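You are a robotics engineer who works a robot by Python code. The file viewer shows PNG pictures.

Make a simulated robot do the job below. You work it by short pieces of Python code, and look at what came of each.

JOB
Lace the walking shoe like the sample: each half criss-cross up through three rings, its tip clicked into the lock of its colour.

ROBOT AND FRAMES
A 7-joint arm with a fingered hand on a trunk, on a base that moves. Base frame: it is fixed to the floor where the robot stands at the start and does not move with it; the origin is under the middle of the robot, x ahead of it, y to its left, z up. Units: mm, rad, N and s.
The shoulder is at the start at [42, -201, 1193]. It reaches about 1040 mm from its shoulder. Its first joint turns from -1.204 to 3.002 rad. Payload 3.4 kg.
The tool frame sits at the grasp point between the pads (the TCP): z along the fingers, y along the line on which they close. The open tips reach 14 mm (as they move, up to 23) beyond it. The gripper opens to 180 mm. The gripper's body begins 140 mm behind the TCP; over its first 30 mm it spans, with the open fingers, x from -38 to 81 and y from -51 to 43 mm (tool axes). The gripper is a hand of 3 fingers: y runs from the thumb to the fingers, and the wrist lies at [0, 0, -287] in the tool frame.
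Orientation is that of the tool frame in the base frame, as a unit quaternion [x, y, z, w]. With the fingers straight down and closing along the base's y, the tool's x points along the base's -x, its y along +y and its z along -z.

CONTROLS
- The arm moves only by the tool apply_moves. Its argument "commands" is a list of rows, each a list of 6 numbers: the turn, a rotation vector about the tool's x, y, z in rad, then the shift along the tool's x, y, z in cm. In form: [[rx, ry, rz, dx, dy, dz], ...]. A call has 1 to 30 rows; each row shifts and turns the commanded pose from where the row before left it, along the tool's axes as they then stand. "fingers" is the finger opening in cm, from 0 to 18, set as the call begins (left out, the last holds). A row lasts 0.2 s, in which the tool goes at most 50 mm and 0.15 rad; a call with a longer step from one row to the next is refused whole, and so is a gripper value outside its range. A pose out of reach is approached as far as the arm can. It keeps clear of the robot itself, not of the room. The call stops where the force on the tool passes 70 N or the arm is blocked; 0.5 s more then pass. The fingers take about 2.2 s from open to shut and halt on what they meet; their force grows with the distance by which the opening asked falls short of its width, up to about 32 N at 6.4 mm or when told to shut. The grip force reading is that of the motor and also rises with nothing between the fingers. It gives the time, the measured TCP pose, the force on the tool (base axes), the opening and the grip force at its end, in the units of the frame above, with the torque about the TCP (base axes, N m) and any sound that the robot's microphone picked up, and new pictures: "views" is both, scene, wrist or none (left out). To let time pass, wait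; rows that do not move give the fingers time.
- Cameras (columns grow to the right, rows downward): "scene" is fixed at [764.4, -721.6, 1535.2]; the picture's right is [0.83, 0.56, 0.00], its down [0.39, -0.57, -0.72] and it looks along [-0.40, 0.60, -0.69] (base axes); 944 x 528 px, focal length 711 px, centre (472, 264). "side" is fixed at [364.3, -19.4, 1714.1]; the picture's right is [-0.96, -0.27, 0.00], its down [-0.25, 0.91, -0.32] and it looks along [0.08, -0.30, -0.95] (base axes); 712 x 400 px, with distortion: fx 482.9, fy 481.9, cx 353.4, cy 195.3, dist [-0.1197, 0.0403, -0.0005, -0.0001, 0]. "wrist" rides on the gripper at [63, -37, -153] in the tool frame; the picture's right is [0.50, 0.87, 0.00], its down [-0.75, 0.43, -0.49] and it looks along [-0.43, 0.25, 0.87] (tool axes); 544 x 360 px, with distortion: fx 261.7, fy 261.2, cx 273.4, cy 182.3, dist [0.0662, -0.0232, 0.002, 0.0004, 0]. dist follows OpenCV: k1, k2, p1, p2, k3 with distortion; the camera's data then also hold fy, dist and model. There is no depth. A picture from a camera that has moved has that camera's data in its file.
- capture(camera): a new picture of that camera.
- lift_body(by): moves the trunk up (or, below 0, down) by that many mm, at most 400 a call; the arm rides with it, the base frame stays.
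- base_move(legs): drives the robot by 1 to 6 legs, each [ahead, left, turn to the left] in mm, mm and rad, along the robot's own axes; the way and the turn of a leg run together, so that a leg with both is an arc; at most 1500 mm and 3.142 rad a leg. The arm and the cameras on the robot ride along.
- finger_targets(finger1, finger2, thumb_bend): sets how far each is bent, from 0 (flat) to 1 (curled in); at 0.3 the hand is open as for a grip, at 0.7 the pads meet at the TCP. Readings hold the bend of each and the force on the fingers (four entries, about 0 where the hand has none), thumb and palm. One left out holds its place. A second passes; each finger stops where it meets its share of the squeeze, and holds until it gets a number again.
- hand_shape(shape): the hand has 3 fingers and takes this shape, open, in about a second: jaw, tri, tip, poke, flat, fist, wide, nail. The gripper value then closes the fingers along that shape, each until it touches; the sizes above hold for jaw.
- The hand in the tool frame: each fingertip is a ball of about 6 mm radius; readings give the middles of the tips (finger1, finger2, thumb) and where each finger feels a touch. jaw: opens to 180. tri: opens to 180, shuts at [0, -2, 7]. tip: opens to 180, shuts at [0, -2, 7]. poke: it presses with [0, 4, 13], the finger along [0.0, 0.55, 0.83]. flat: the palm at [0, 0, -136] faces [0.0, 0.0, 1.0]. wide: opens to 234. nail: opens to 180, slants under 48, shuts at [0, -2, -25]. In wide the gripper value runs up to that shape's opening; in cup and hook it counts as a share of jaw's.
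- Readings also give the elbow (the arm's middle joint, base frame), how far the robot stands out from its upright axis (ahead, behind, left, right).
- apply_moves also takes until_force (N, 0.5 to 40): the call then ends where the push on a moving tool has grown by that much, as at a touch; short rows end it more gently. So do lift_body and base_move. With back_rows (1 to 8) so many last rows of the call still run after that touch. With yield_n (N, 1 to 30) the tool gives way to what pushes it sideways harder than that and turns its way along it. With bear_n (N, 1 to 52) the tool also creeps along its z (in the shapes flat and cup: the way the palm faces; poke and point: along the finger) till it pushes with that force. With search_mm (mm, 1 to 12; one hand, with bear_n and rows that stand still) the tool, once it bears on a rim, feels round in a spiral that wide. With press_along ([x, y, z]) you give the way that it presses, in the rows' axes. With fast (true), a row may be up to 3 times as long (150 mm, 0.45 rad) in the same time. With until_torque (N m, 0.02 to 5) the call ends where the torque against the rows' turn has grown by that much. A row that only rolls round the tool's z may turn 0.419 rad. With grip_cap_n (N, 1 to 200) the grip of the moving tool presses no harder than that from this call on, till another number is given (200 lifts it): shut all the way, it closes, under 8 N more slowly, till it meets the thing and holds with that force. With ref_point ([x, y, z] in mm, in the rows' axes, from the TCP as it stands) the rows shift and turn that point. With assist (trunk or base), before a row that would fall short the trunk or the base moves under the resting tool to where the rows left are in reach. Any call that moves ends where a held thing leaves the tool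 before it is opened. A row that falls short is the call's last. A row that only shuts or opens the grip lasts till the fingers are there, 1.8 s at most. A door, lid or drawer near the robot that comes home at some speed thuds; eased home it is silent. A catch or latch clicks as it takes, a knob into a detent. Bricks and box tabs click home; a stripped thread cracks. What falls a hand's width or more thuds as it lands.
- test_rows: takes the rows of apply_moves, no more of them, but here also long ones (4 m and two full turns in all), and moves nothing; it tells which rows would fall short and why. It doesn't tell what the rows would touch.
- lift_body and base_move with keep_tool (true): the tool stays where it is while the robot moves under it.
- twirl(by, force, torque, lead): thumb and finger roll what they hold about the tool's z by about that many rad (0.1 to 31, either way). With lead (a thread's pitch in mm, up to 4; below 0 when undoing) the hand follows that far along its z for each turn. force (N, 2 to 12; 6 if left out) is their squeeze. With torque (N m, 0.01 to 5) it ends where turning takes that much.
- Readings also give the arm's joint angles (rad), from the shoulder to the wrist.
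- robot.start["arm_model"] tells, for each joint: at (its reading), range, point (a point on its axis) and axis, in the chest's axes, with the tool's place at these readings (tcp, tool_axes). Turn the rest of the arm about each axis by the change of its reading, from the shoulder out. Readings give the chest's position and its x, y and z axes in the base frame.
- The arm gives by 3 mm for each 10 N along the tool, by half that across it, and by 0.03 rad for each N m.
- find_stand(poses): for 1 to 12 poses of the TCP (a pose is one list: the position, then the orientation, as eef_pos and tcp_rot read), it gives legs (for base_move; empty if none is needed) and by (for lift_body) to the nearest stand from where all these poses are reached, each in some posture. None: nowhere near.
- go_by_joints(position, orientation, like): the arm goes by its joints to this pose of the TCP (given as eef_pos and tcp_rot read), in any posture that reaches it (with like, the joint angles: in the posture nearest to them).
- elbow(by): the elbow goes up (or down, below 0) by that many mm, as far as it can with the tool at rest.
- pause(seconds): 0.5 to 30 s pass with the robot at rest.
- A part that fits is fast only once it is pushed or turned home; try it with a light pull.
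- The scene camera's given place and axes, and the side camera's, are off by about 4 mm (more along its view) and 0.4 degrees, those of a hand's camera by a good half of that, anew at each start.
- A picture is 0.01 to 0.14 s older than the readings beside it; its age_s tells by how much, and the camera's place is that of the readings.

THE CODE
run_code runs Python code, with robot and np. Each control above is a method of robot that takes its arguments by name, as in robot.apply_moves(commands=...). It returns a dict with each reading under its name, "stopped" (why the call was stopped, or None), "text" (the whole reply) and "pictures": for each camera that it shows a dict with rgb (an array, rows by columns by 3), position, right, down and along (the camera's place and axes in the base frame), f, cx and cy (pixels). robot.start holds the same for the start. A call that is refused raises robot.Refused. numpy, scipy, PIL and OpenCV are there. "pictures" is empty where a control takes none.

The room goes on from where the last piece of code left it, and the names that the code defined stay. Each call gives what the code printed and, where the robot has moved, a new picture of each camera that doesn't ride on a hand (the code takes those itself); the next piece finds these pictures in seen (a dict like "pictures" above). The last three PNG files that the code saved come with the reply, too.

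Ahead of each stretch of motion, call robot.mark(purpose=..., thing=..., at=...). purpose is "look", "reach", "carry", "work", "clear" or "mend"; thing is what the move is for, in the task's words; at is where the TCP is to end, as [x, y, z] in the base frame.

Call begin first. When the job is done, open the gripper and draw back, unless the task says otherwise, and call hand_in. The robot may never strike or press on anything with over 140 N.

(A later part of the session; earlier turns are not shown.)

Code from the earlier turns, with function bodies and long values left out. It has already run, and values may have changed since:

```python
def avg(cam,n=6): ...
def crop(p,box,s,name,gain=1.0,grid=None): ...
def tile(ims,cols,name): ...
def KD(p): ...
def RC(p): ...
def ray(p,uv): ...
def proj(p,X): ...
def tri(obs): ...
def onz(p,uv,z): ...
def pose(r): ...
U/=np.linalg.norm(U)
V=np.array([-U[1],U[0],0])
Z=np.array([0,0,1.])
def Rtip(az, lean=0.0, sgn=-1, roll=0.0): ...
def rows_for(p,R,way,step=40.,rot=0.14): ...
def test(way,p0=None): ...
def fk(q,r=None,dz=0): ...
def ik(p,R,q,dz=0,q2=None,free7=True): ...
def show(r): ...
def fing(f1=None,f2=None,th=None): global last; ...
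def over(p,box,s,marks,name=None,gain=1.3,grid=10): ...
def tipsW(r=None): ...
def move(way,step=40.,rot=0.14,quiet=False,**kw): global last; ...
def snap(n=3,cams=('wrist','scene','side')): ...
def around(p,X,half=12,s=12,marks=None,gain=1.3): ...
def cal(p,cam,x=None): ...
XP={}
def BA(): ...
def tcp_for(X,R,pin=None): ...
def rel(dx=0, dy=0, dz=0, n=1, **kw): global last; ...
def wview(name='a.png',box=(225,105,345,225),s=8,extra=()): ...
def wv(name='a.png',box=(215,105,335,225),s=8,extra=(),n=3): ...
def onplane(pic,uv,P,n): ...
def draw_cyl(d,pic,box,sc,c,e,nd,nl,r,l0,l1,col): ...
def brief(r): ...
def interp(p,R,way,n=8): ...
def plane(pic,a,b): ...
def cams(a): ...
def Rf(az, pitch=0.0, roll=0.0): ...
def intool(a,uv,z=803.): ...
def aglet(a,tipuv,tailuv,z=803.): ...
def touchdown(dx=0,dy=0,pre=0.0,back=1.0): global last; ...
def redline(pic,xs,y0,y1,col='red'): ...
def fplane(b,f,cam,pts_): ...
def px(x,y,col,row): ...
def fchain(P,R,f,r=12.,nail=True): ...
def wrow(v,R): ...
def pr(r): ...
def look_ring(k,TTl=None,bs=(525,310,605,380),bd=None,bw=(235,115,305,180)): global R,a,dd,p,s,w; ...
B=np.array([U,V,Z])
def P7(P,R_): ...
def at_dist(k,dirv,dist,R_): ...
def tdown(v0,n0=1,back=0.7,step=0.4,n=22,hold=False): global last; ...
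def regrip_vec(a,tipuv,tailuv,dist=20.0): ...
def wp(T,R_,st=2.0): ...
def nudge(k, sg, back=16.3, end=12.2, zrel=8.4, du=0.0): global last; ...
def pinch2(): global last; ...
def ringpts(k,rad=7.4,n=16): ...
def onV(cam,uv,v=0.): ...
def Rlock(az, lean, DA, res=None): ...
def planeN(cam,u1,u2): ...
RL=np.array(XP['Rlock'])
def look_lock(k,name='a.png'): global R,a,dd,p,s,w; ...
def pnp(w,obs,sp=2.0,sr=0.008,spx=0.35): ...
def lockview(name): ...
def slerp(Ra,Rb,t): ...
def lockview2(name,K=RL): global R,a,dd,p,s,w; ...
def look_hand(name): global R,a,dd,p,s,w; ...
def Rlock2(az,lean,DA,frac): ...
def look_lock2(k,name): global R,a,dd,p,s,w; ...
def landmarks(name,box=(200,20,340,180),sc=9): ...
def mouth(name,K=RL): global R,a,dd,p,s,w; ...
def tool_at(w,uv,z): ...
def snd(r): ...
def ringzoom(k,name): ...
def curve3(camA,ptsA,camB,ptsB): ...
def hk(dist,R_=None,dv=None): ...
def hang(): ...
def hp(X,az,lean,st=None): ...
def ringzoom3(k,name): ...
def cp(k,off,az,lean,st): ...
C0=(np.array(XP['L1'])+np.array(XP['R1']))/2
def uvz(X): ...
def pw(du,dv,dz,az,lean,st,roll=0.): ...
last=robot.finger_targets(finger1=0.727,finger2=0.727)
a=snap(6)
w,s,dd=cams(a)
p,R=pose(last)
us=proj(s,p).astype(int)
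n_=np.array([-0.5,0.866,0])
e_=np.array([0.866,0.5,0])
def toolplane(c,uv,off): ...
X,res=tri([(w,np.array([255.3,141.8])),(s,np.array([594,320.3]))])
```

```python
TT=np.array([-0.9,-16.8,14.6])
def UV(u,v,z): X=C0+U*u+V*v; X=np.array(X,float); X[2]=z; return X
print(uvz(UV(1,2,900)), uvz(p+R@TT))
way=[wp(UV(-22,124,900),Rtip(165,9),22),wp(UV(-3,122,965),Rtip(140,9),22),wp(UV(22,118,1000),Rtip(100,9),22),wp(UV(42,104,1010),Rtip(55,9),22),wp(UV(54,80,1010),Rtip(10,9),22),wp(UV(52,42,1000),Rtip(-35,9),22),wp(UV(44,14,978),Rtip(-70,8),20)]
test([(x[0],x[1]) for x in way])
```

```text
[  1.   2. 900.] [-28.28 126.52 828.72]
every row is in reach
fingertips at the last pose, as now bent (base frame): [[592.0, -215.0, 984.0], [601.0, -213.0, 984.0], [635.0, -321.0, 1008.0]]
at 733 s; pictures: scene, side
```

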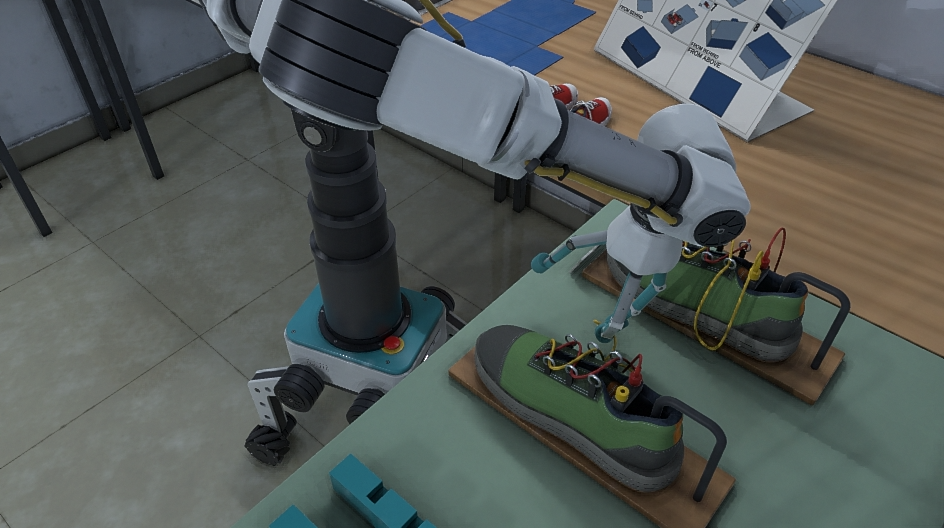

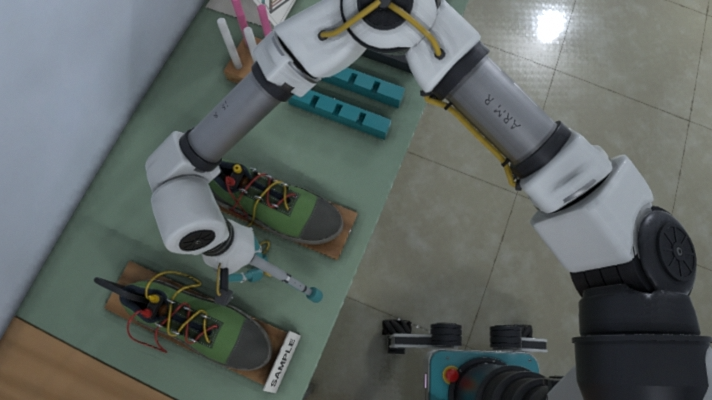

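```python
robot.mark(purpose='carry',thing='yellow lace tip to the third right ring',at=[float(x) for x in way[-1][0]])
move(way,rot=0.11,quiet=True); pr(last); print(snd(last), last['joint angles'])
a=snap(6); w,s,dd=cams(a); p,R=pose(last)
crop(a['wrist'],(0,0,544,360),2.5,'a.png',1.2,50)
crop(a['scene'],(520,230,720,430),6,'b.png',1.4,20)
crop(a['side'],(170,140,370,330),6,'c.png',1.3,20)
```

```text
err [ 0.56 -0.11  2.58] [-0.31  0.2   0.08]
t 742.6 None fingers pos [596.7, -214.2, 992.7] ff [3.0, 3.8, 0.0] gf 3.2 tips [[4.1, 1.8, 7.3], [-5.4, 0.5, 7.8], [0.1, -115.1, -1.0]] touch [[-0.1, 2.5, 11.0], [-3.3, 2.4, 12.9], None]
[] [-0.576, 2.388, 0.401, 1.669, -1.086, 1.21, 1.89]
at 743 s; pictures: scene, side, a.png, b.png, c.png
```

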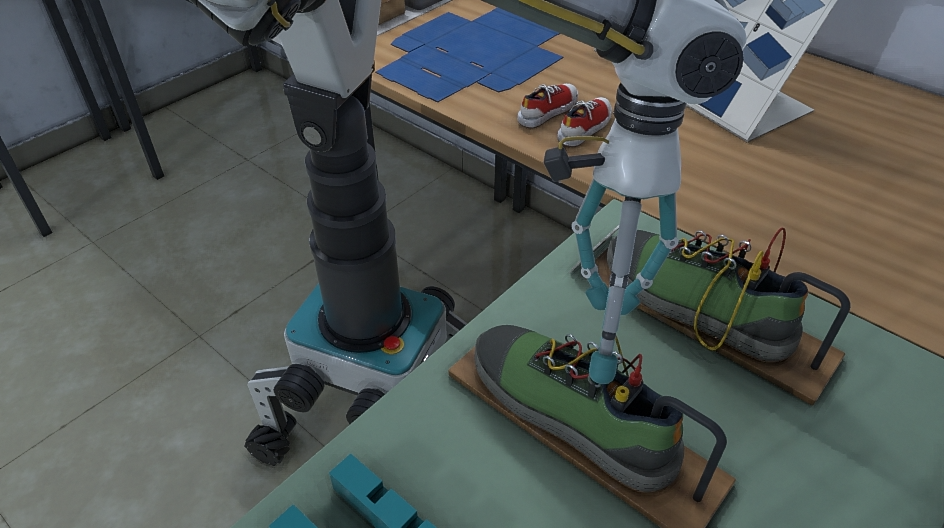

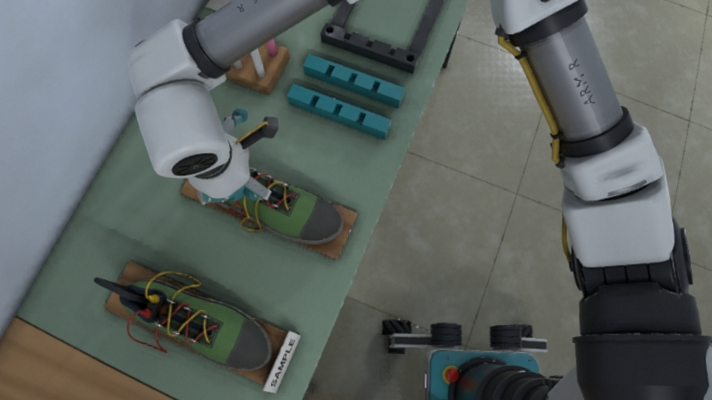

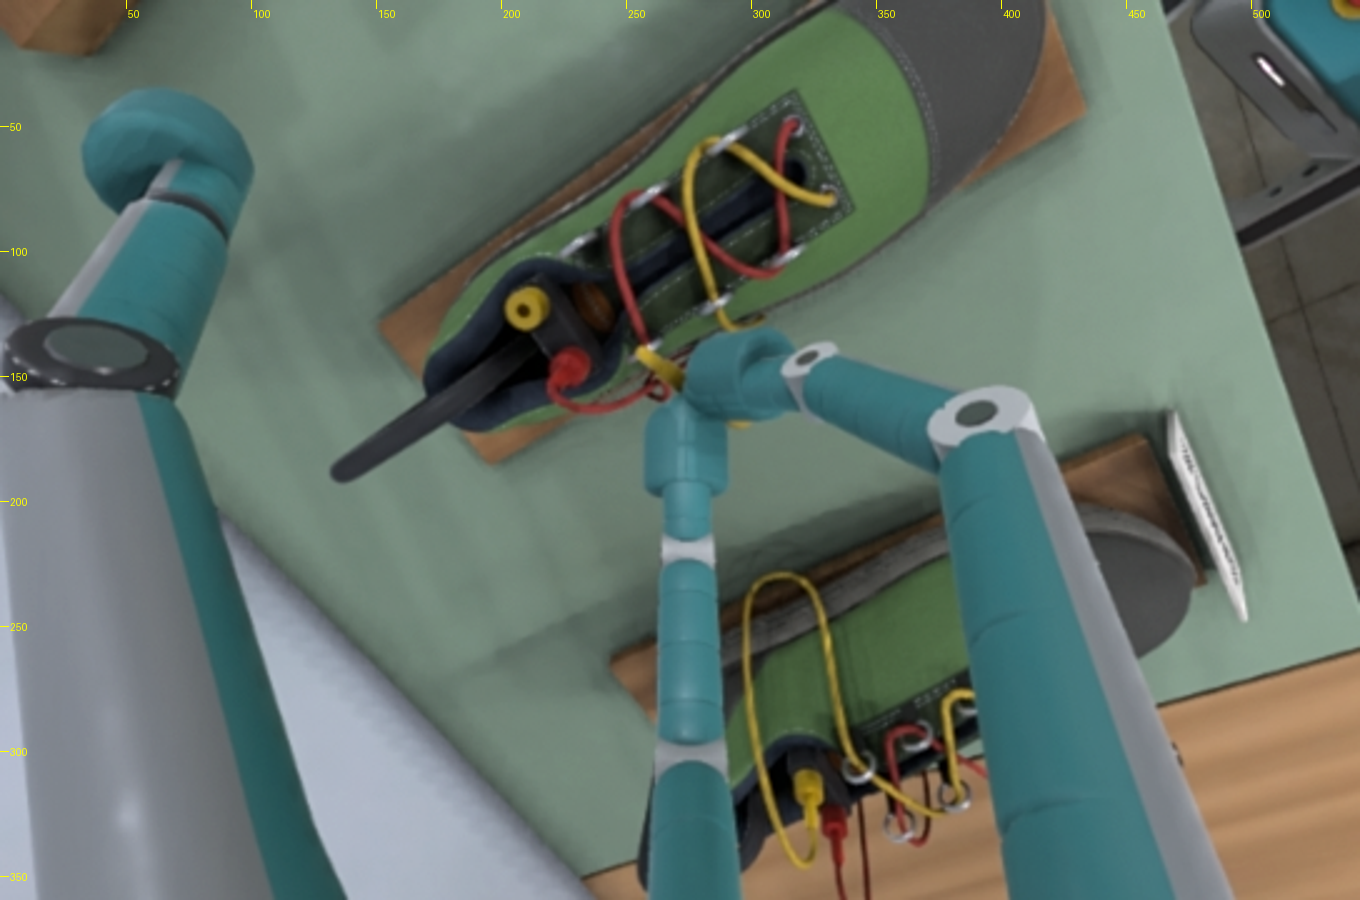

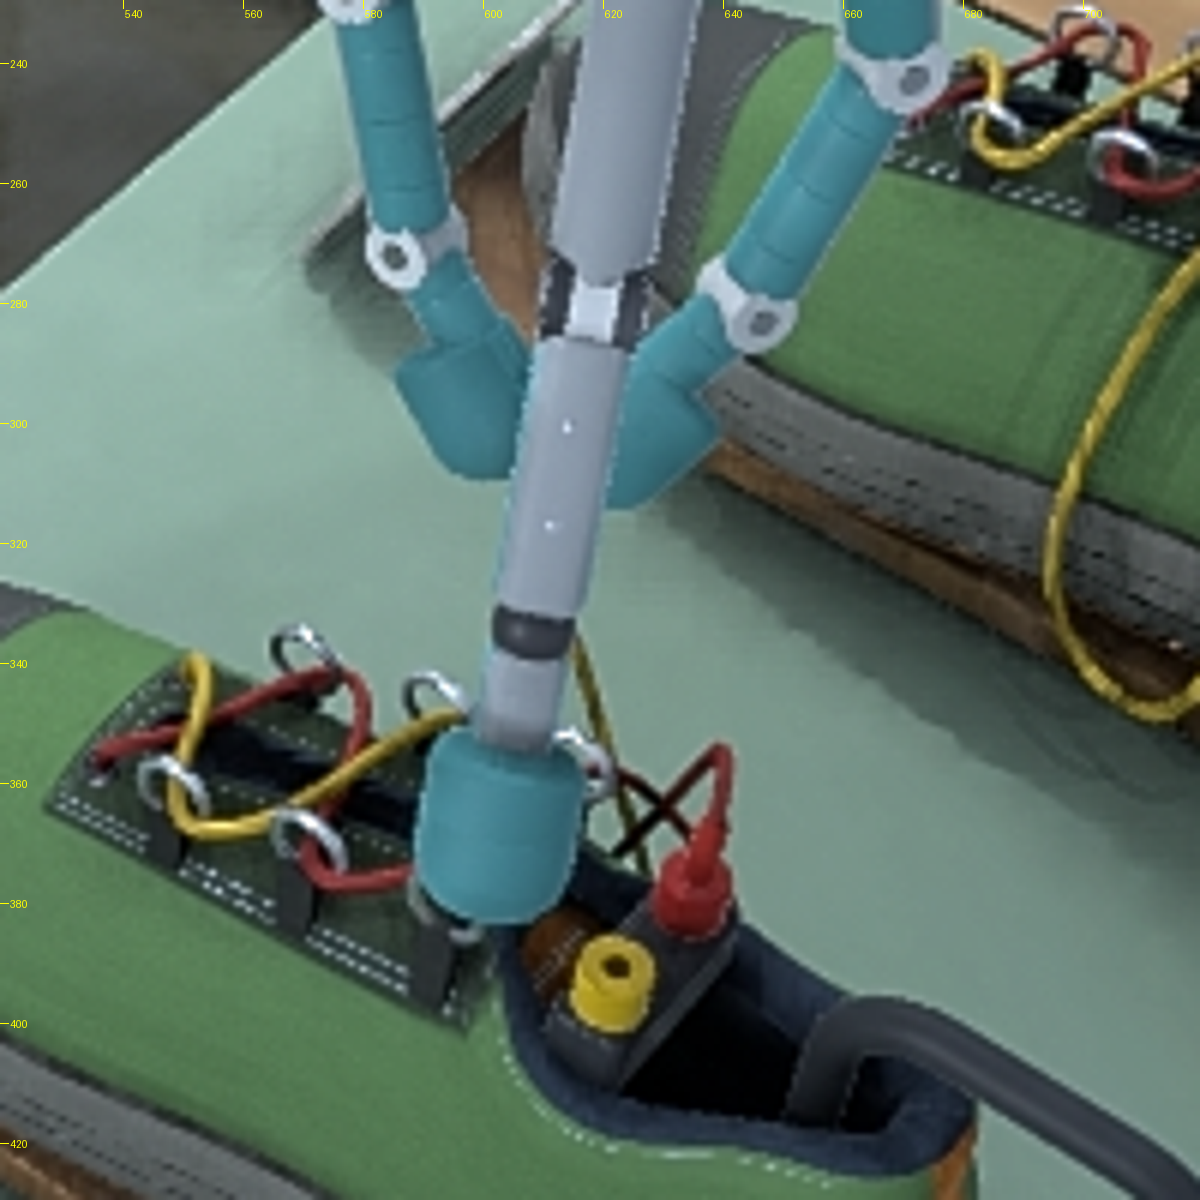

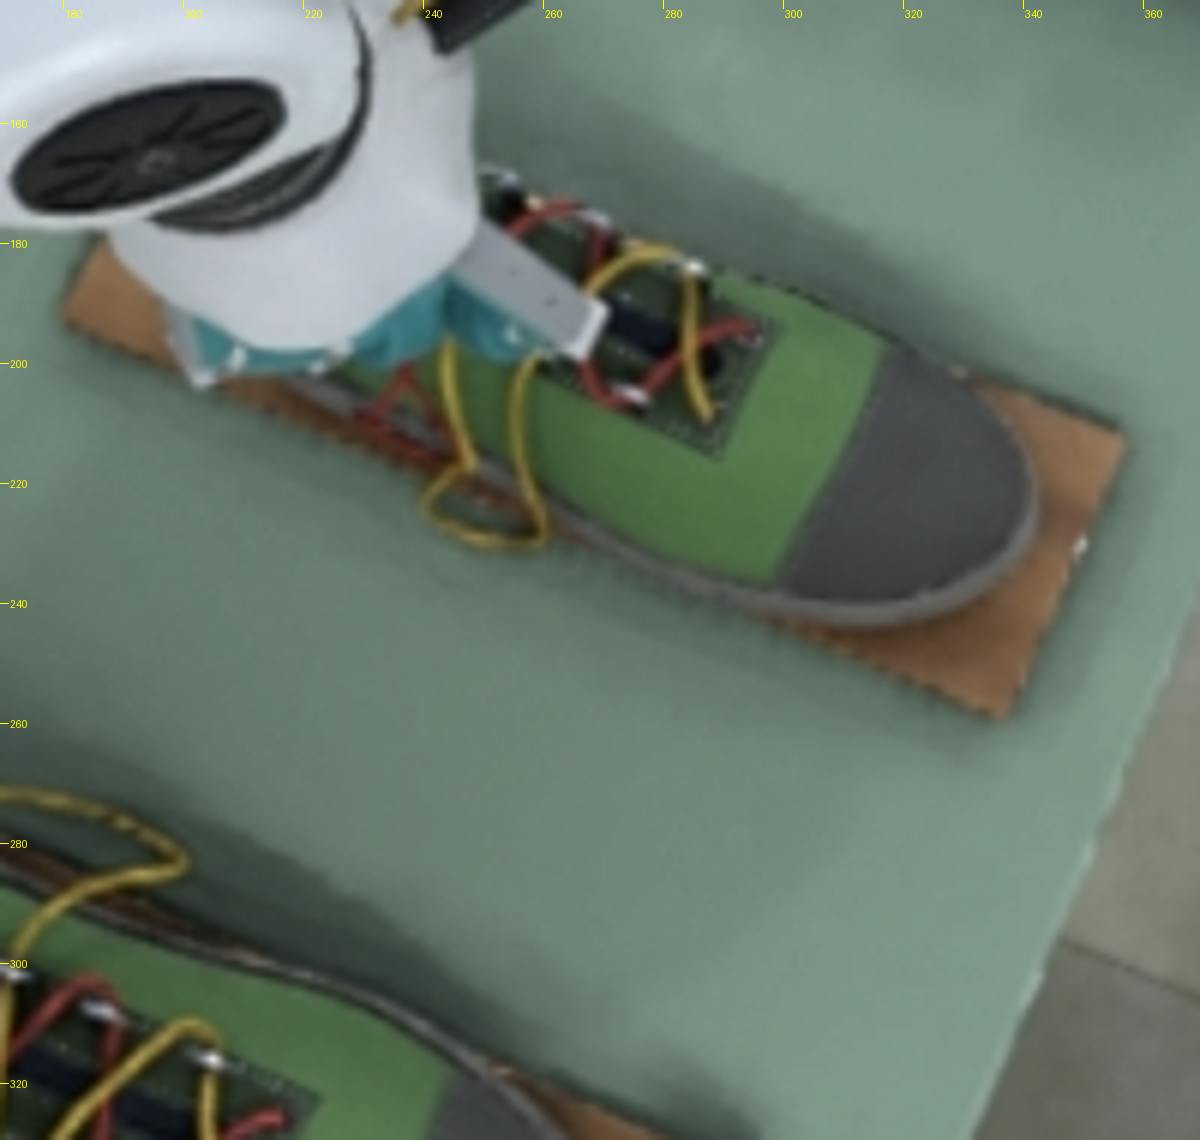

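```python
way=[wp(UV(42,-4,955),Rtip(-86,6),15),wp(UV(45,-14,935),Rtip(-90,4),8)]
robot.mark(purpose='carry',thing='yellow lace tip to the third right ring',at=[float(x) for x in way[-1][0]])
move(way,rot=0.1,quiet=True); pr(last); print(snd(last))
look_ring('R3',TT)
crop(a['side'],(190,140,310,250),10,'c.png',1.3,20)
```

```text
err [-0.83 -0.74 -0.39] [ 0.22  0.11 -0.12]
t 744.6 None fingers pos [599.2, -242.2, 948.0] ff [3.2, 3.9, 0.1] gf 3.1 tips [[4.1, 1.8, 7.3], [-5.4, 0.5, 7.8], [0.1, -115.1, -1.0]] touch [[0.7, 2.9, 11.8], [-3.2, 2.7, 12.8], None]
[]
tip-ring (U,V,Z) [-13.92   5.97  11.76]
at 745 s; pictures: scene, side, a.png, c.png
```

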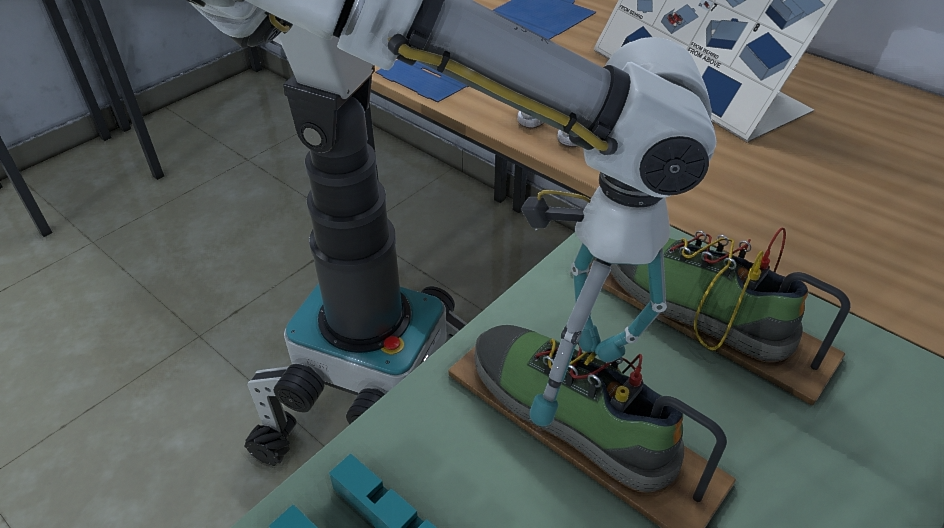

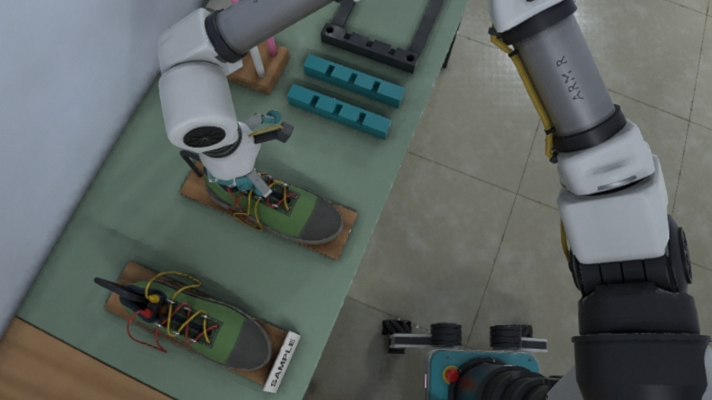

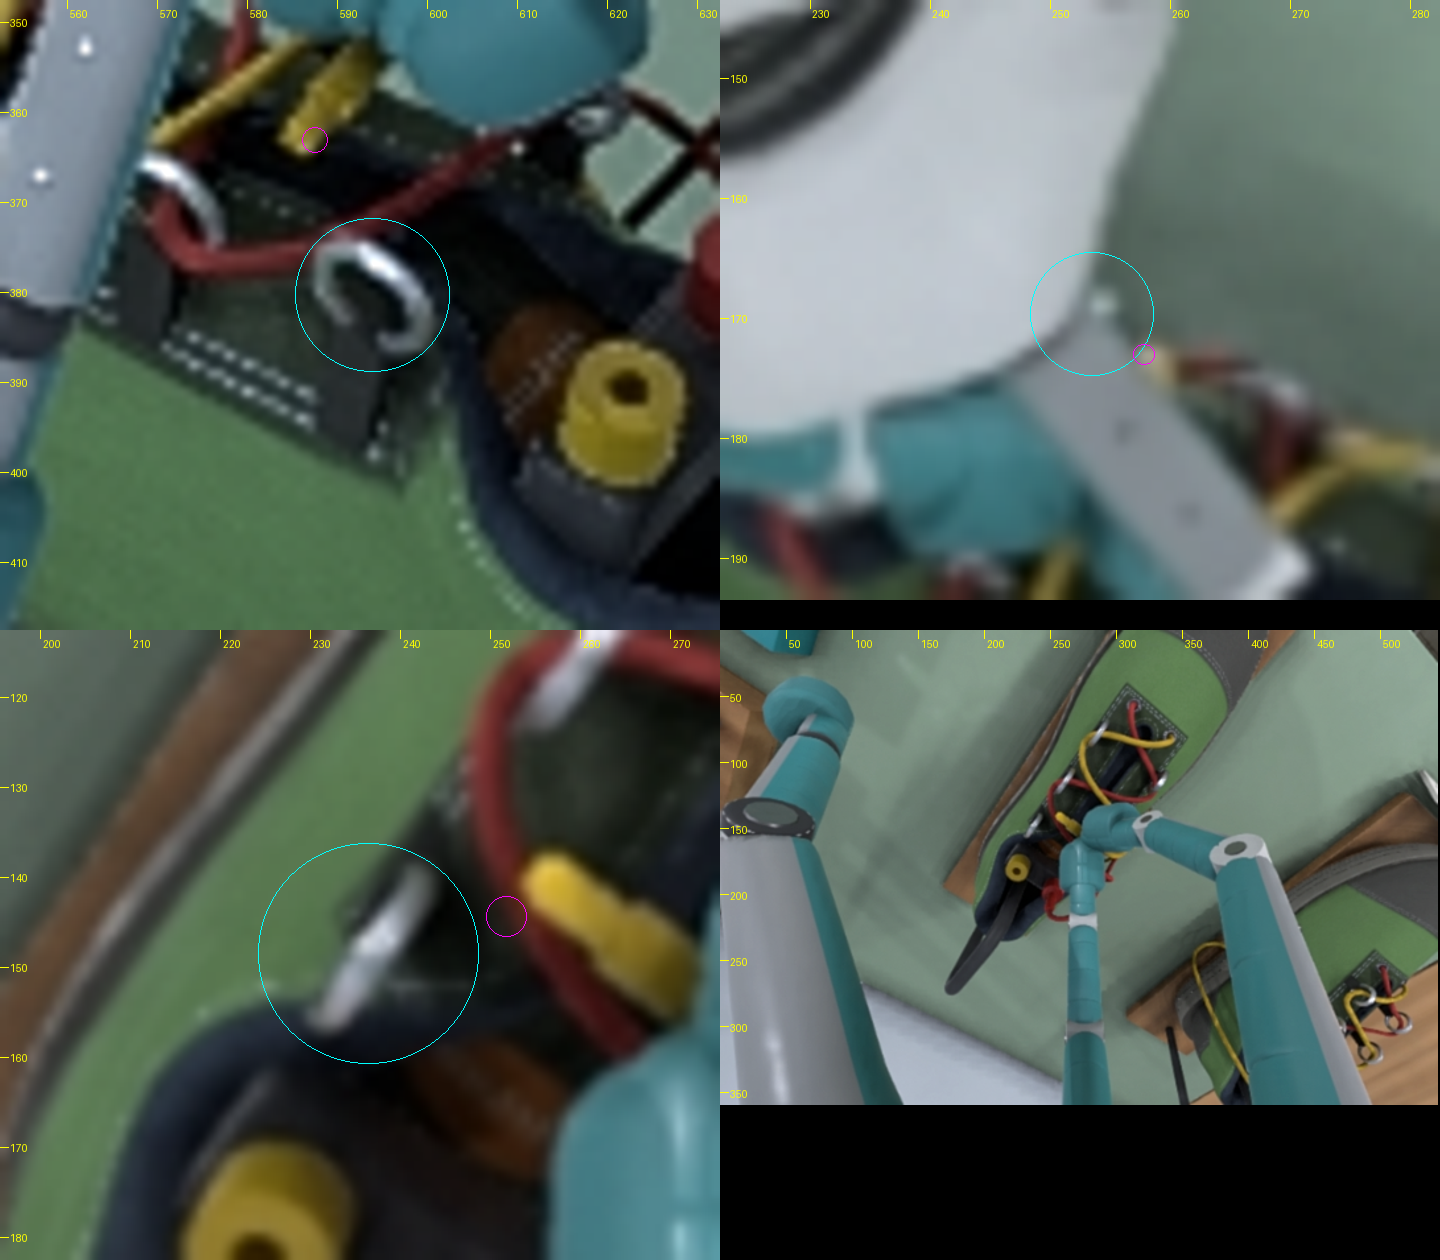

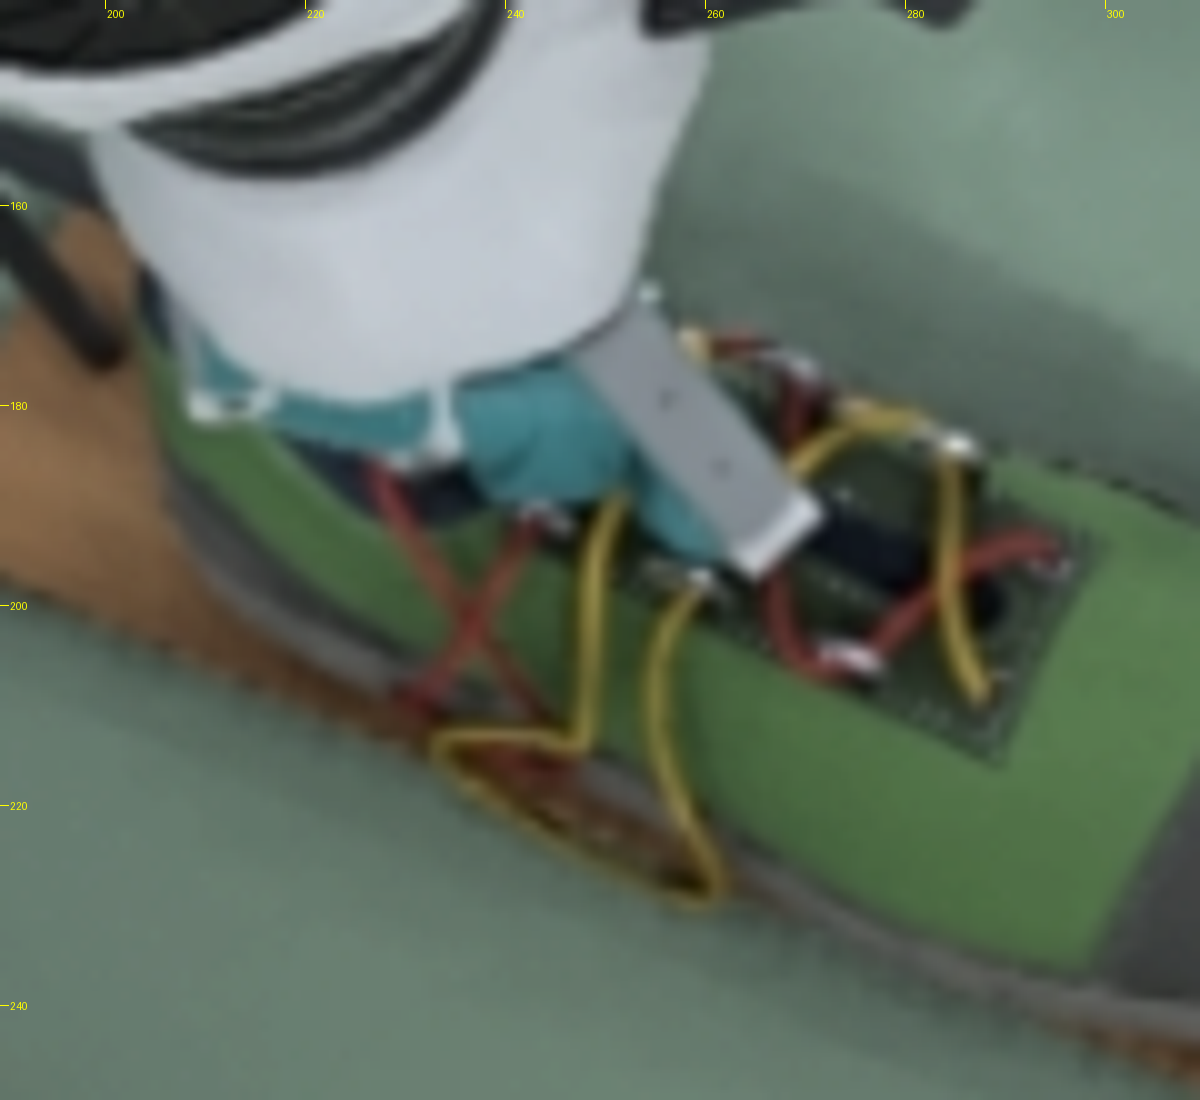

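```python
X,res=tri([(w,np.array([256.4,139.8])),(s,np.array([585.6,362.6]))]); print(R.T@(X-p),res, B@(X-np.array(XP['R3'])))
X2,res=tri([(w,np.array([264.8,147.3])),(s,np.array([588.8,357.6]))]); print(R.T@(X2-p),res)
d_=R.T@(X-X2); print(d_/np.linalg.norm(d_), np.linalg.norm(d_))
ringzoom('R3','b.png')
tile([crop(a['scene'],(575,345,605,375),26,None,1.6,5),crop(a['wrist'],(245,128,280,163),22,None,1.3,5)],2,'c.png')
```

```text
[  2.14 -14.97  17.77] [array([0.09, 0.48]), array([-0.3 ,  0.08])] [-17.15   7.21   8.48]
[ 1.58 -8.12 15.39] [array([-0.08, -0.41]), array([ 0.25, -0.08])]
[ 0.08 -0.94  0.33] 7.278289998888169
at 745 s; pictures: b.png, c.png
```

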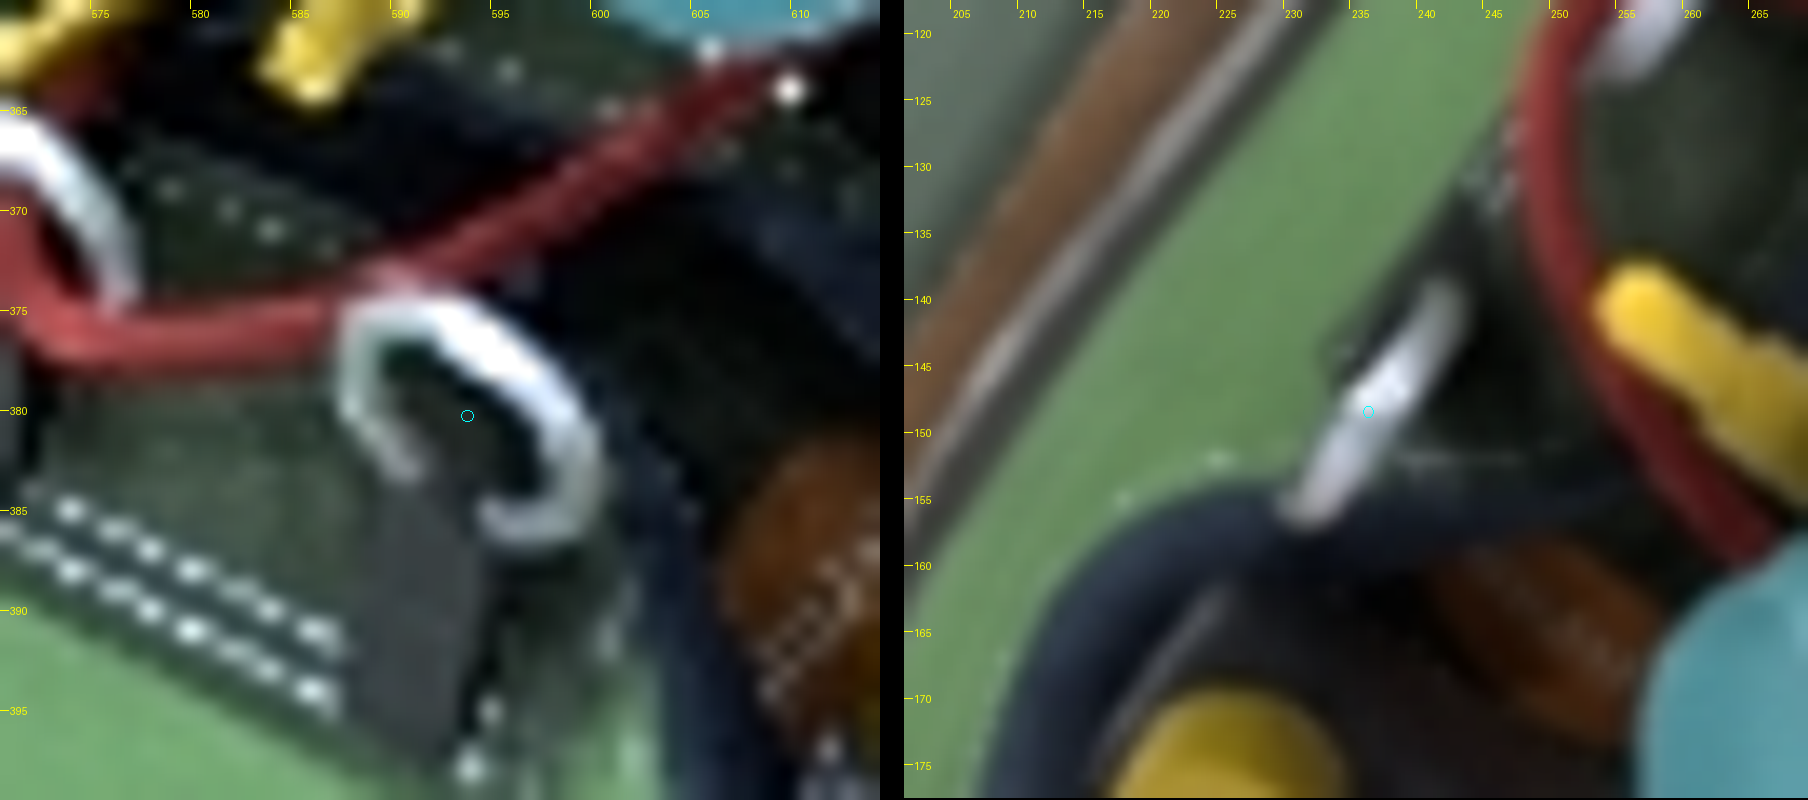

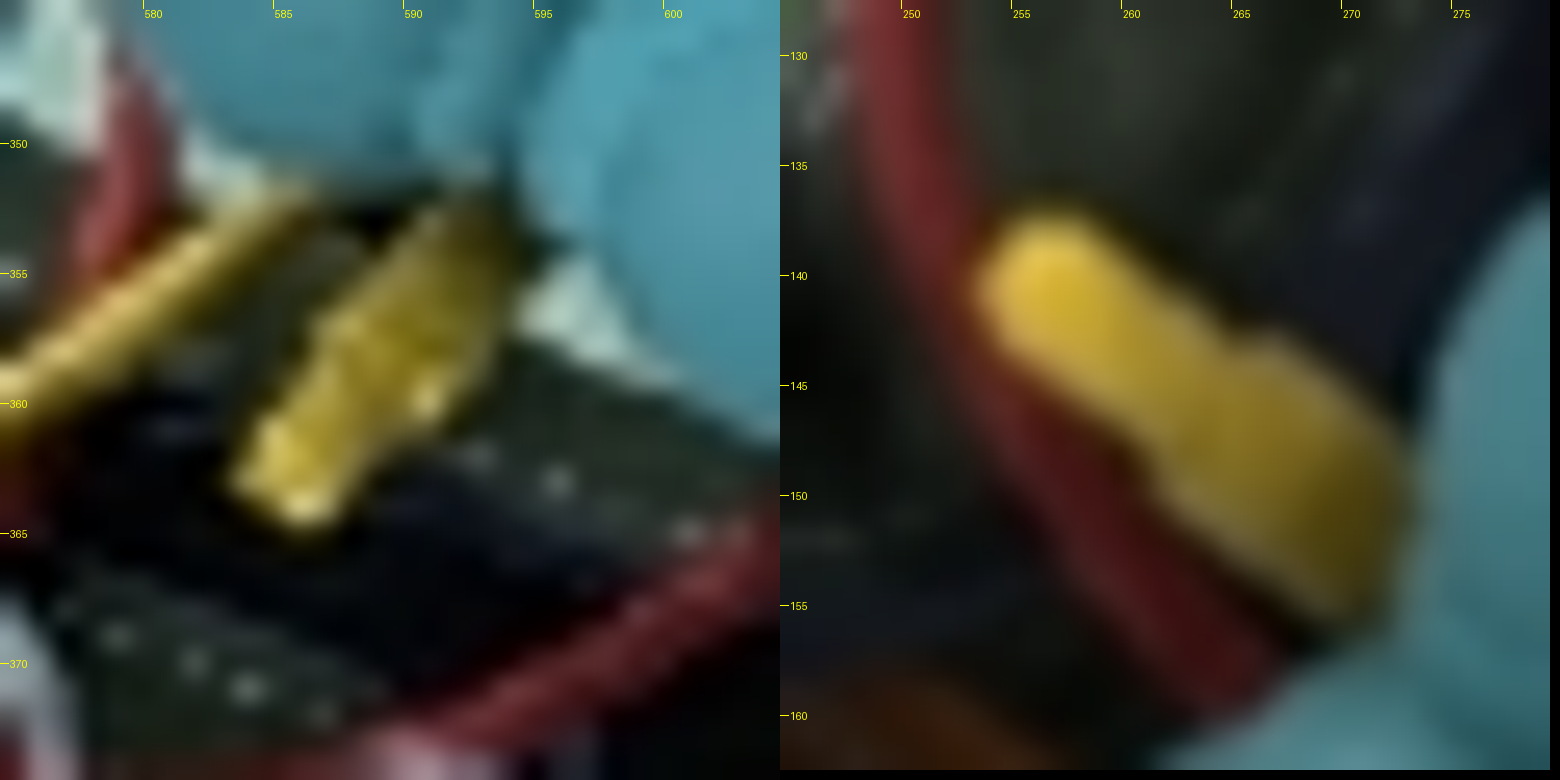

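```python
TT=np.array([2.2,-16.6,18.2]); K=np.array(XP['R3'])
way=[wp(K-U*11+V*4.5+Z*1.0,Rtip(-87,7),4),wp(K+V*3.5-Z*0.3,Rtip(-86,8.5),4)]
robot.mark(purpose='work',thing='yellow lace tip through the third right ring',at=[float(x) for x in way[-1][0]])
move(way,rot=0.06,quiet=True,until_force=1.3); pr(last); print(snd(last))
look_ring('R3',TT); ringzoom('R3','b.png')
crop(a['side'],(190,140,310,250),10,'c.png',1.3,20)
```

```text
err [0.59 0.88 0.07] [ 0.24  0.05 -0.33]
t 746.3 None fingers pos [615.0, -244.0, 938.1] ff [3.0, 3.8, 0.1] gf 3.2 tips [[4.1, 1.8, 7.3], [-5.4, 0.5, 7.8], [0.1, -115.1, -1.0]] touch [[1.4, 2.9, 11.0], [-2.8, 2.9, 12.2], None]
[]
tip-ring (U,V,Z) [ 0.34  4.5  -0.3 ]
at 746 s; pictures: scene, side, a.png, b.png, c.png
```

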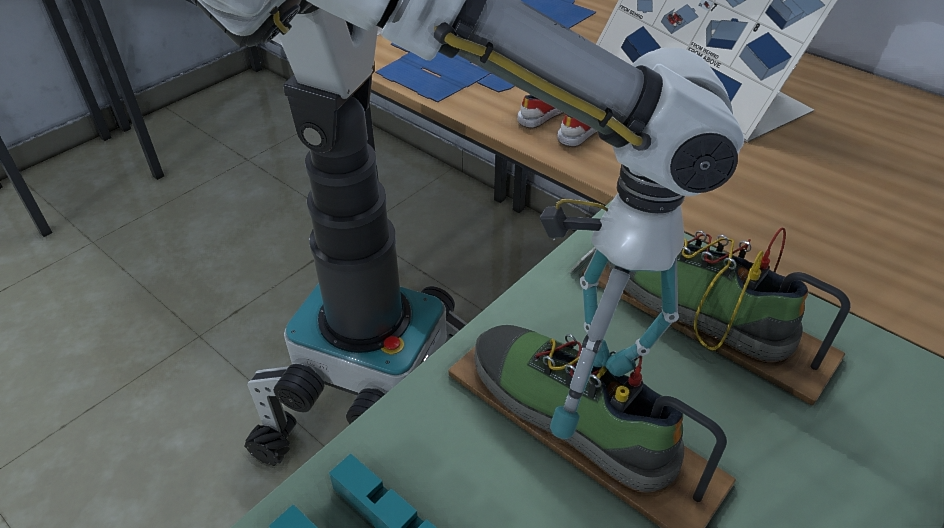

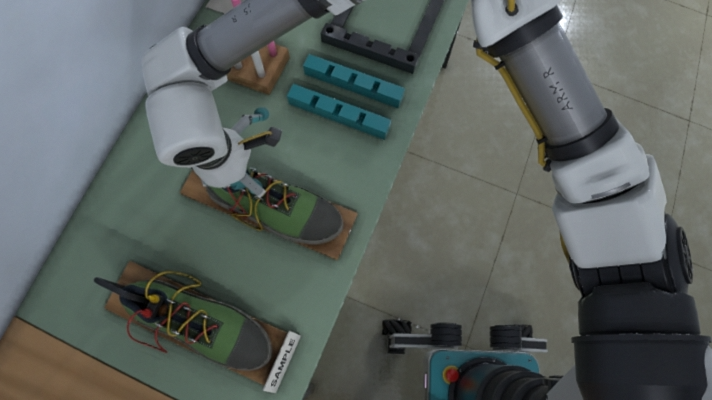

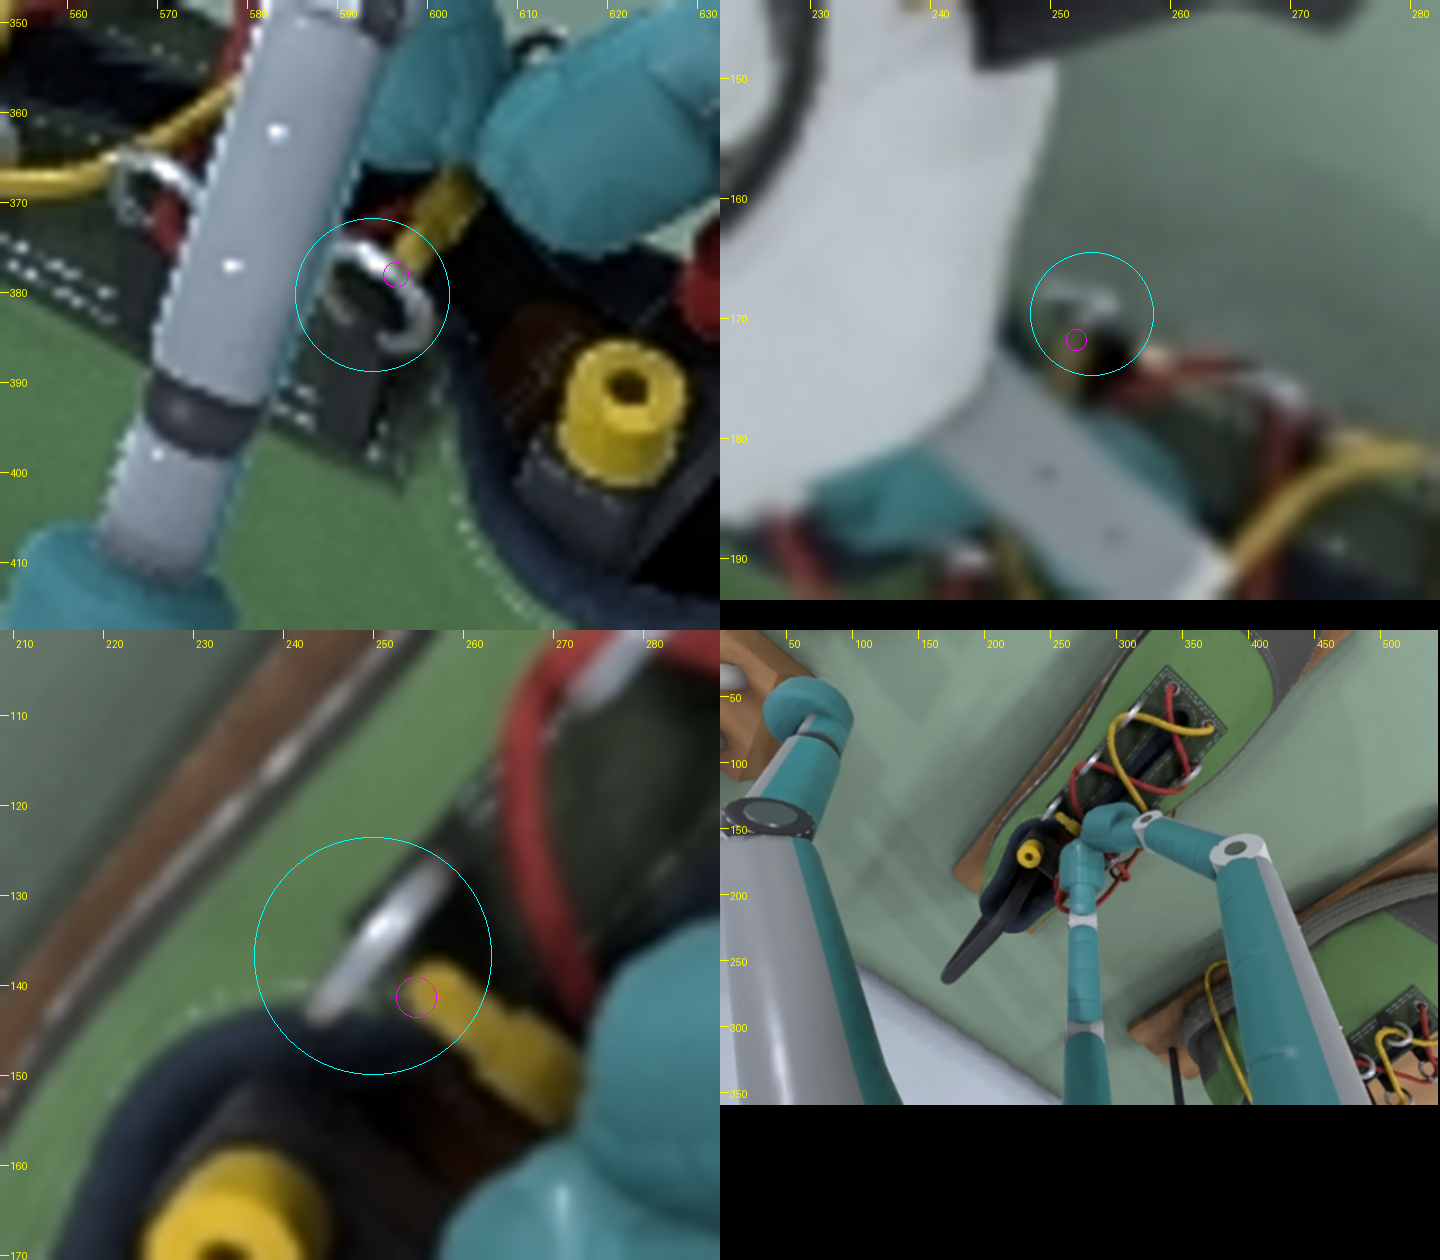

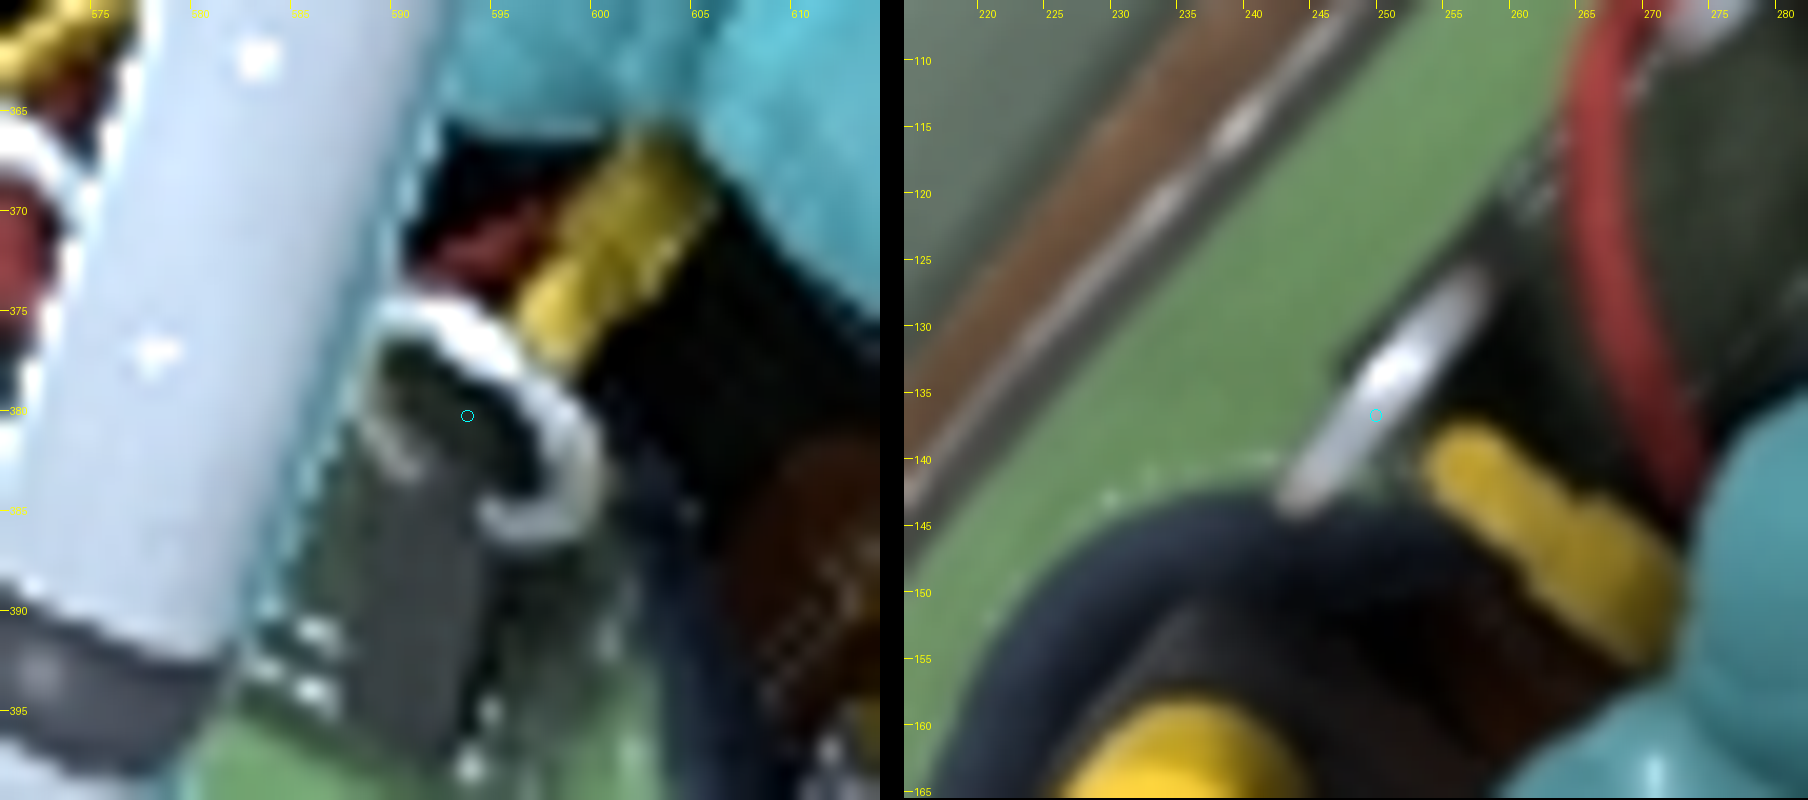

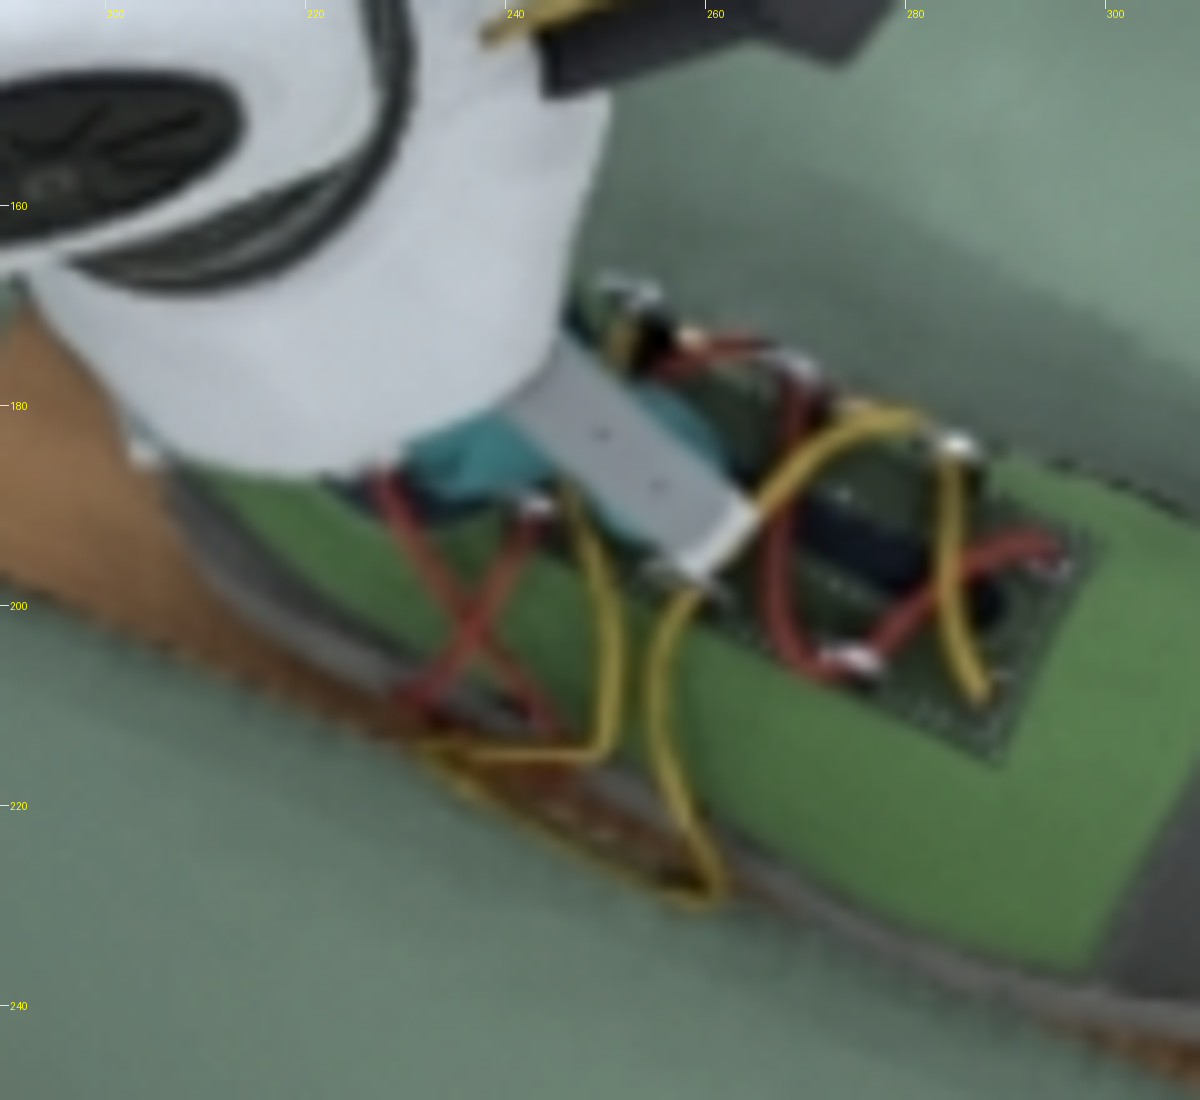

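```python
way=[wp(K-U*0.7-Z*0.4,Rtip(-88,10),2.0),wp(K-U*0.8-V*8-Z*1.0,Rtip(-92,13),2.0),wp(K-U*1.1-V*14-Z*1.2,Rtip(-95,15),1.5)]
robot.mark(purpose='work',thing='yellow lace tip through the third right ring',at=[float(x) for x in way[-1][0]])
move(way,rot=0.05,quiet=True,until_force=1.3); pr(last); print(snd(last),last['force'])
look_ring('R3',TT); ringzoom('R3','b.png')
```

```text
err [-1.11  2.65 -0.76] [ 0.26 -0.54  1.02]
t 749.3 stopped in row 11: the force on the tool changed by as much as was asked; the commanded pose now lies on the row's line, as far along as the tool got fingers pos [613.2, -258.2, 934.1] ff [3.3, 4.1, 0.0] gf 3.0 tips [[4.1, 1.8, 7.3], [-5.4, 0.5, 7.8], [0.1, -115.1, -1.0]] touch [[0.5, 3.1, 11.0], [-2.2, 3.4, 12.3], None]
[] [0.7, -0.1, -0.3]
tip-ring (U,V,Z) [ -2.04 -11.45  -2.09]
at 749 s; pictures: scene, side, a.png, b.png
```

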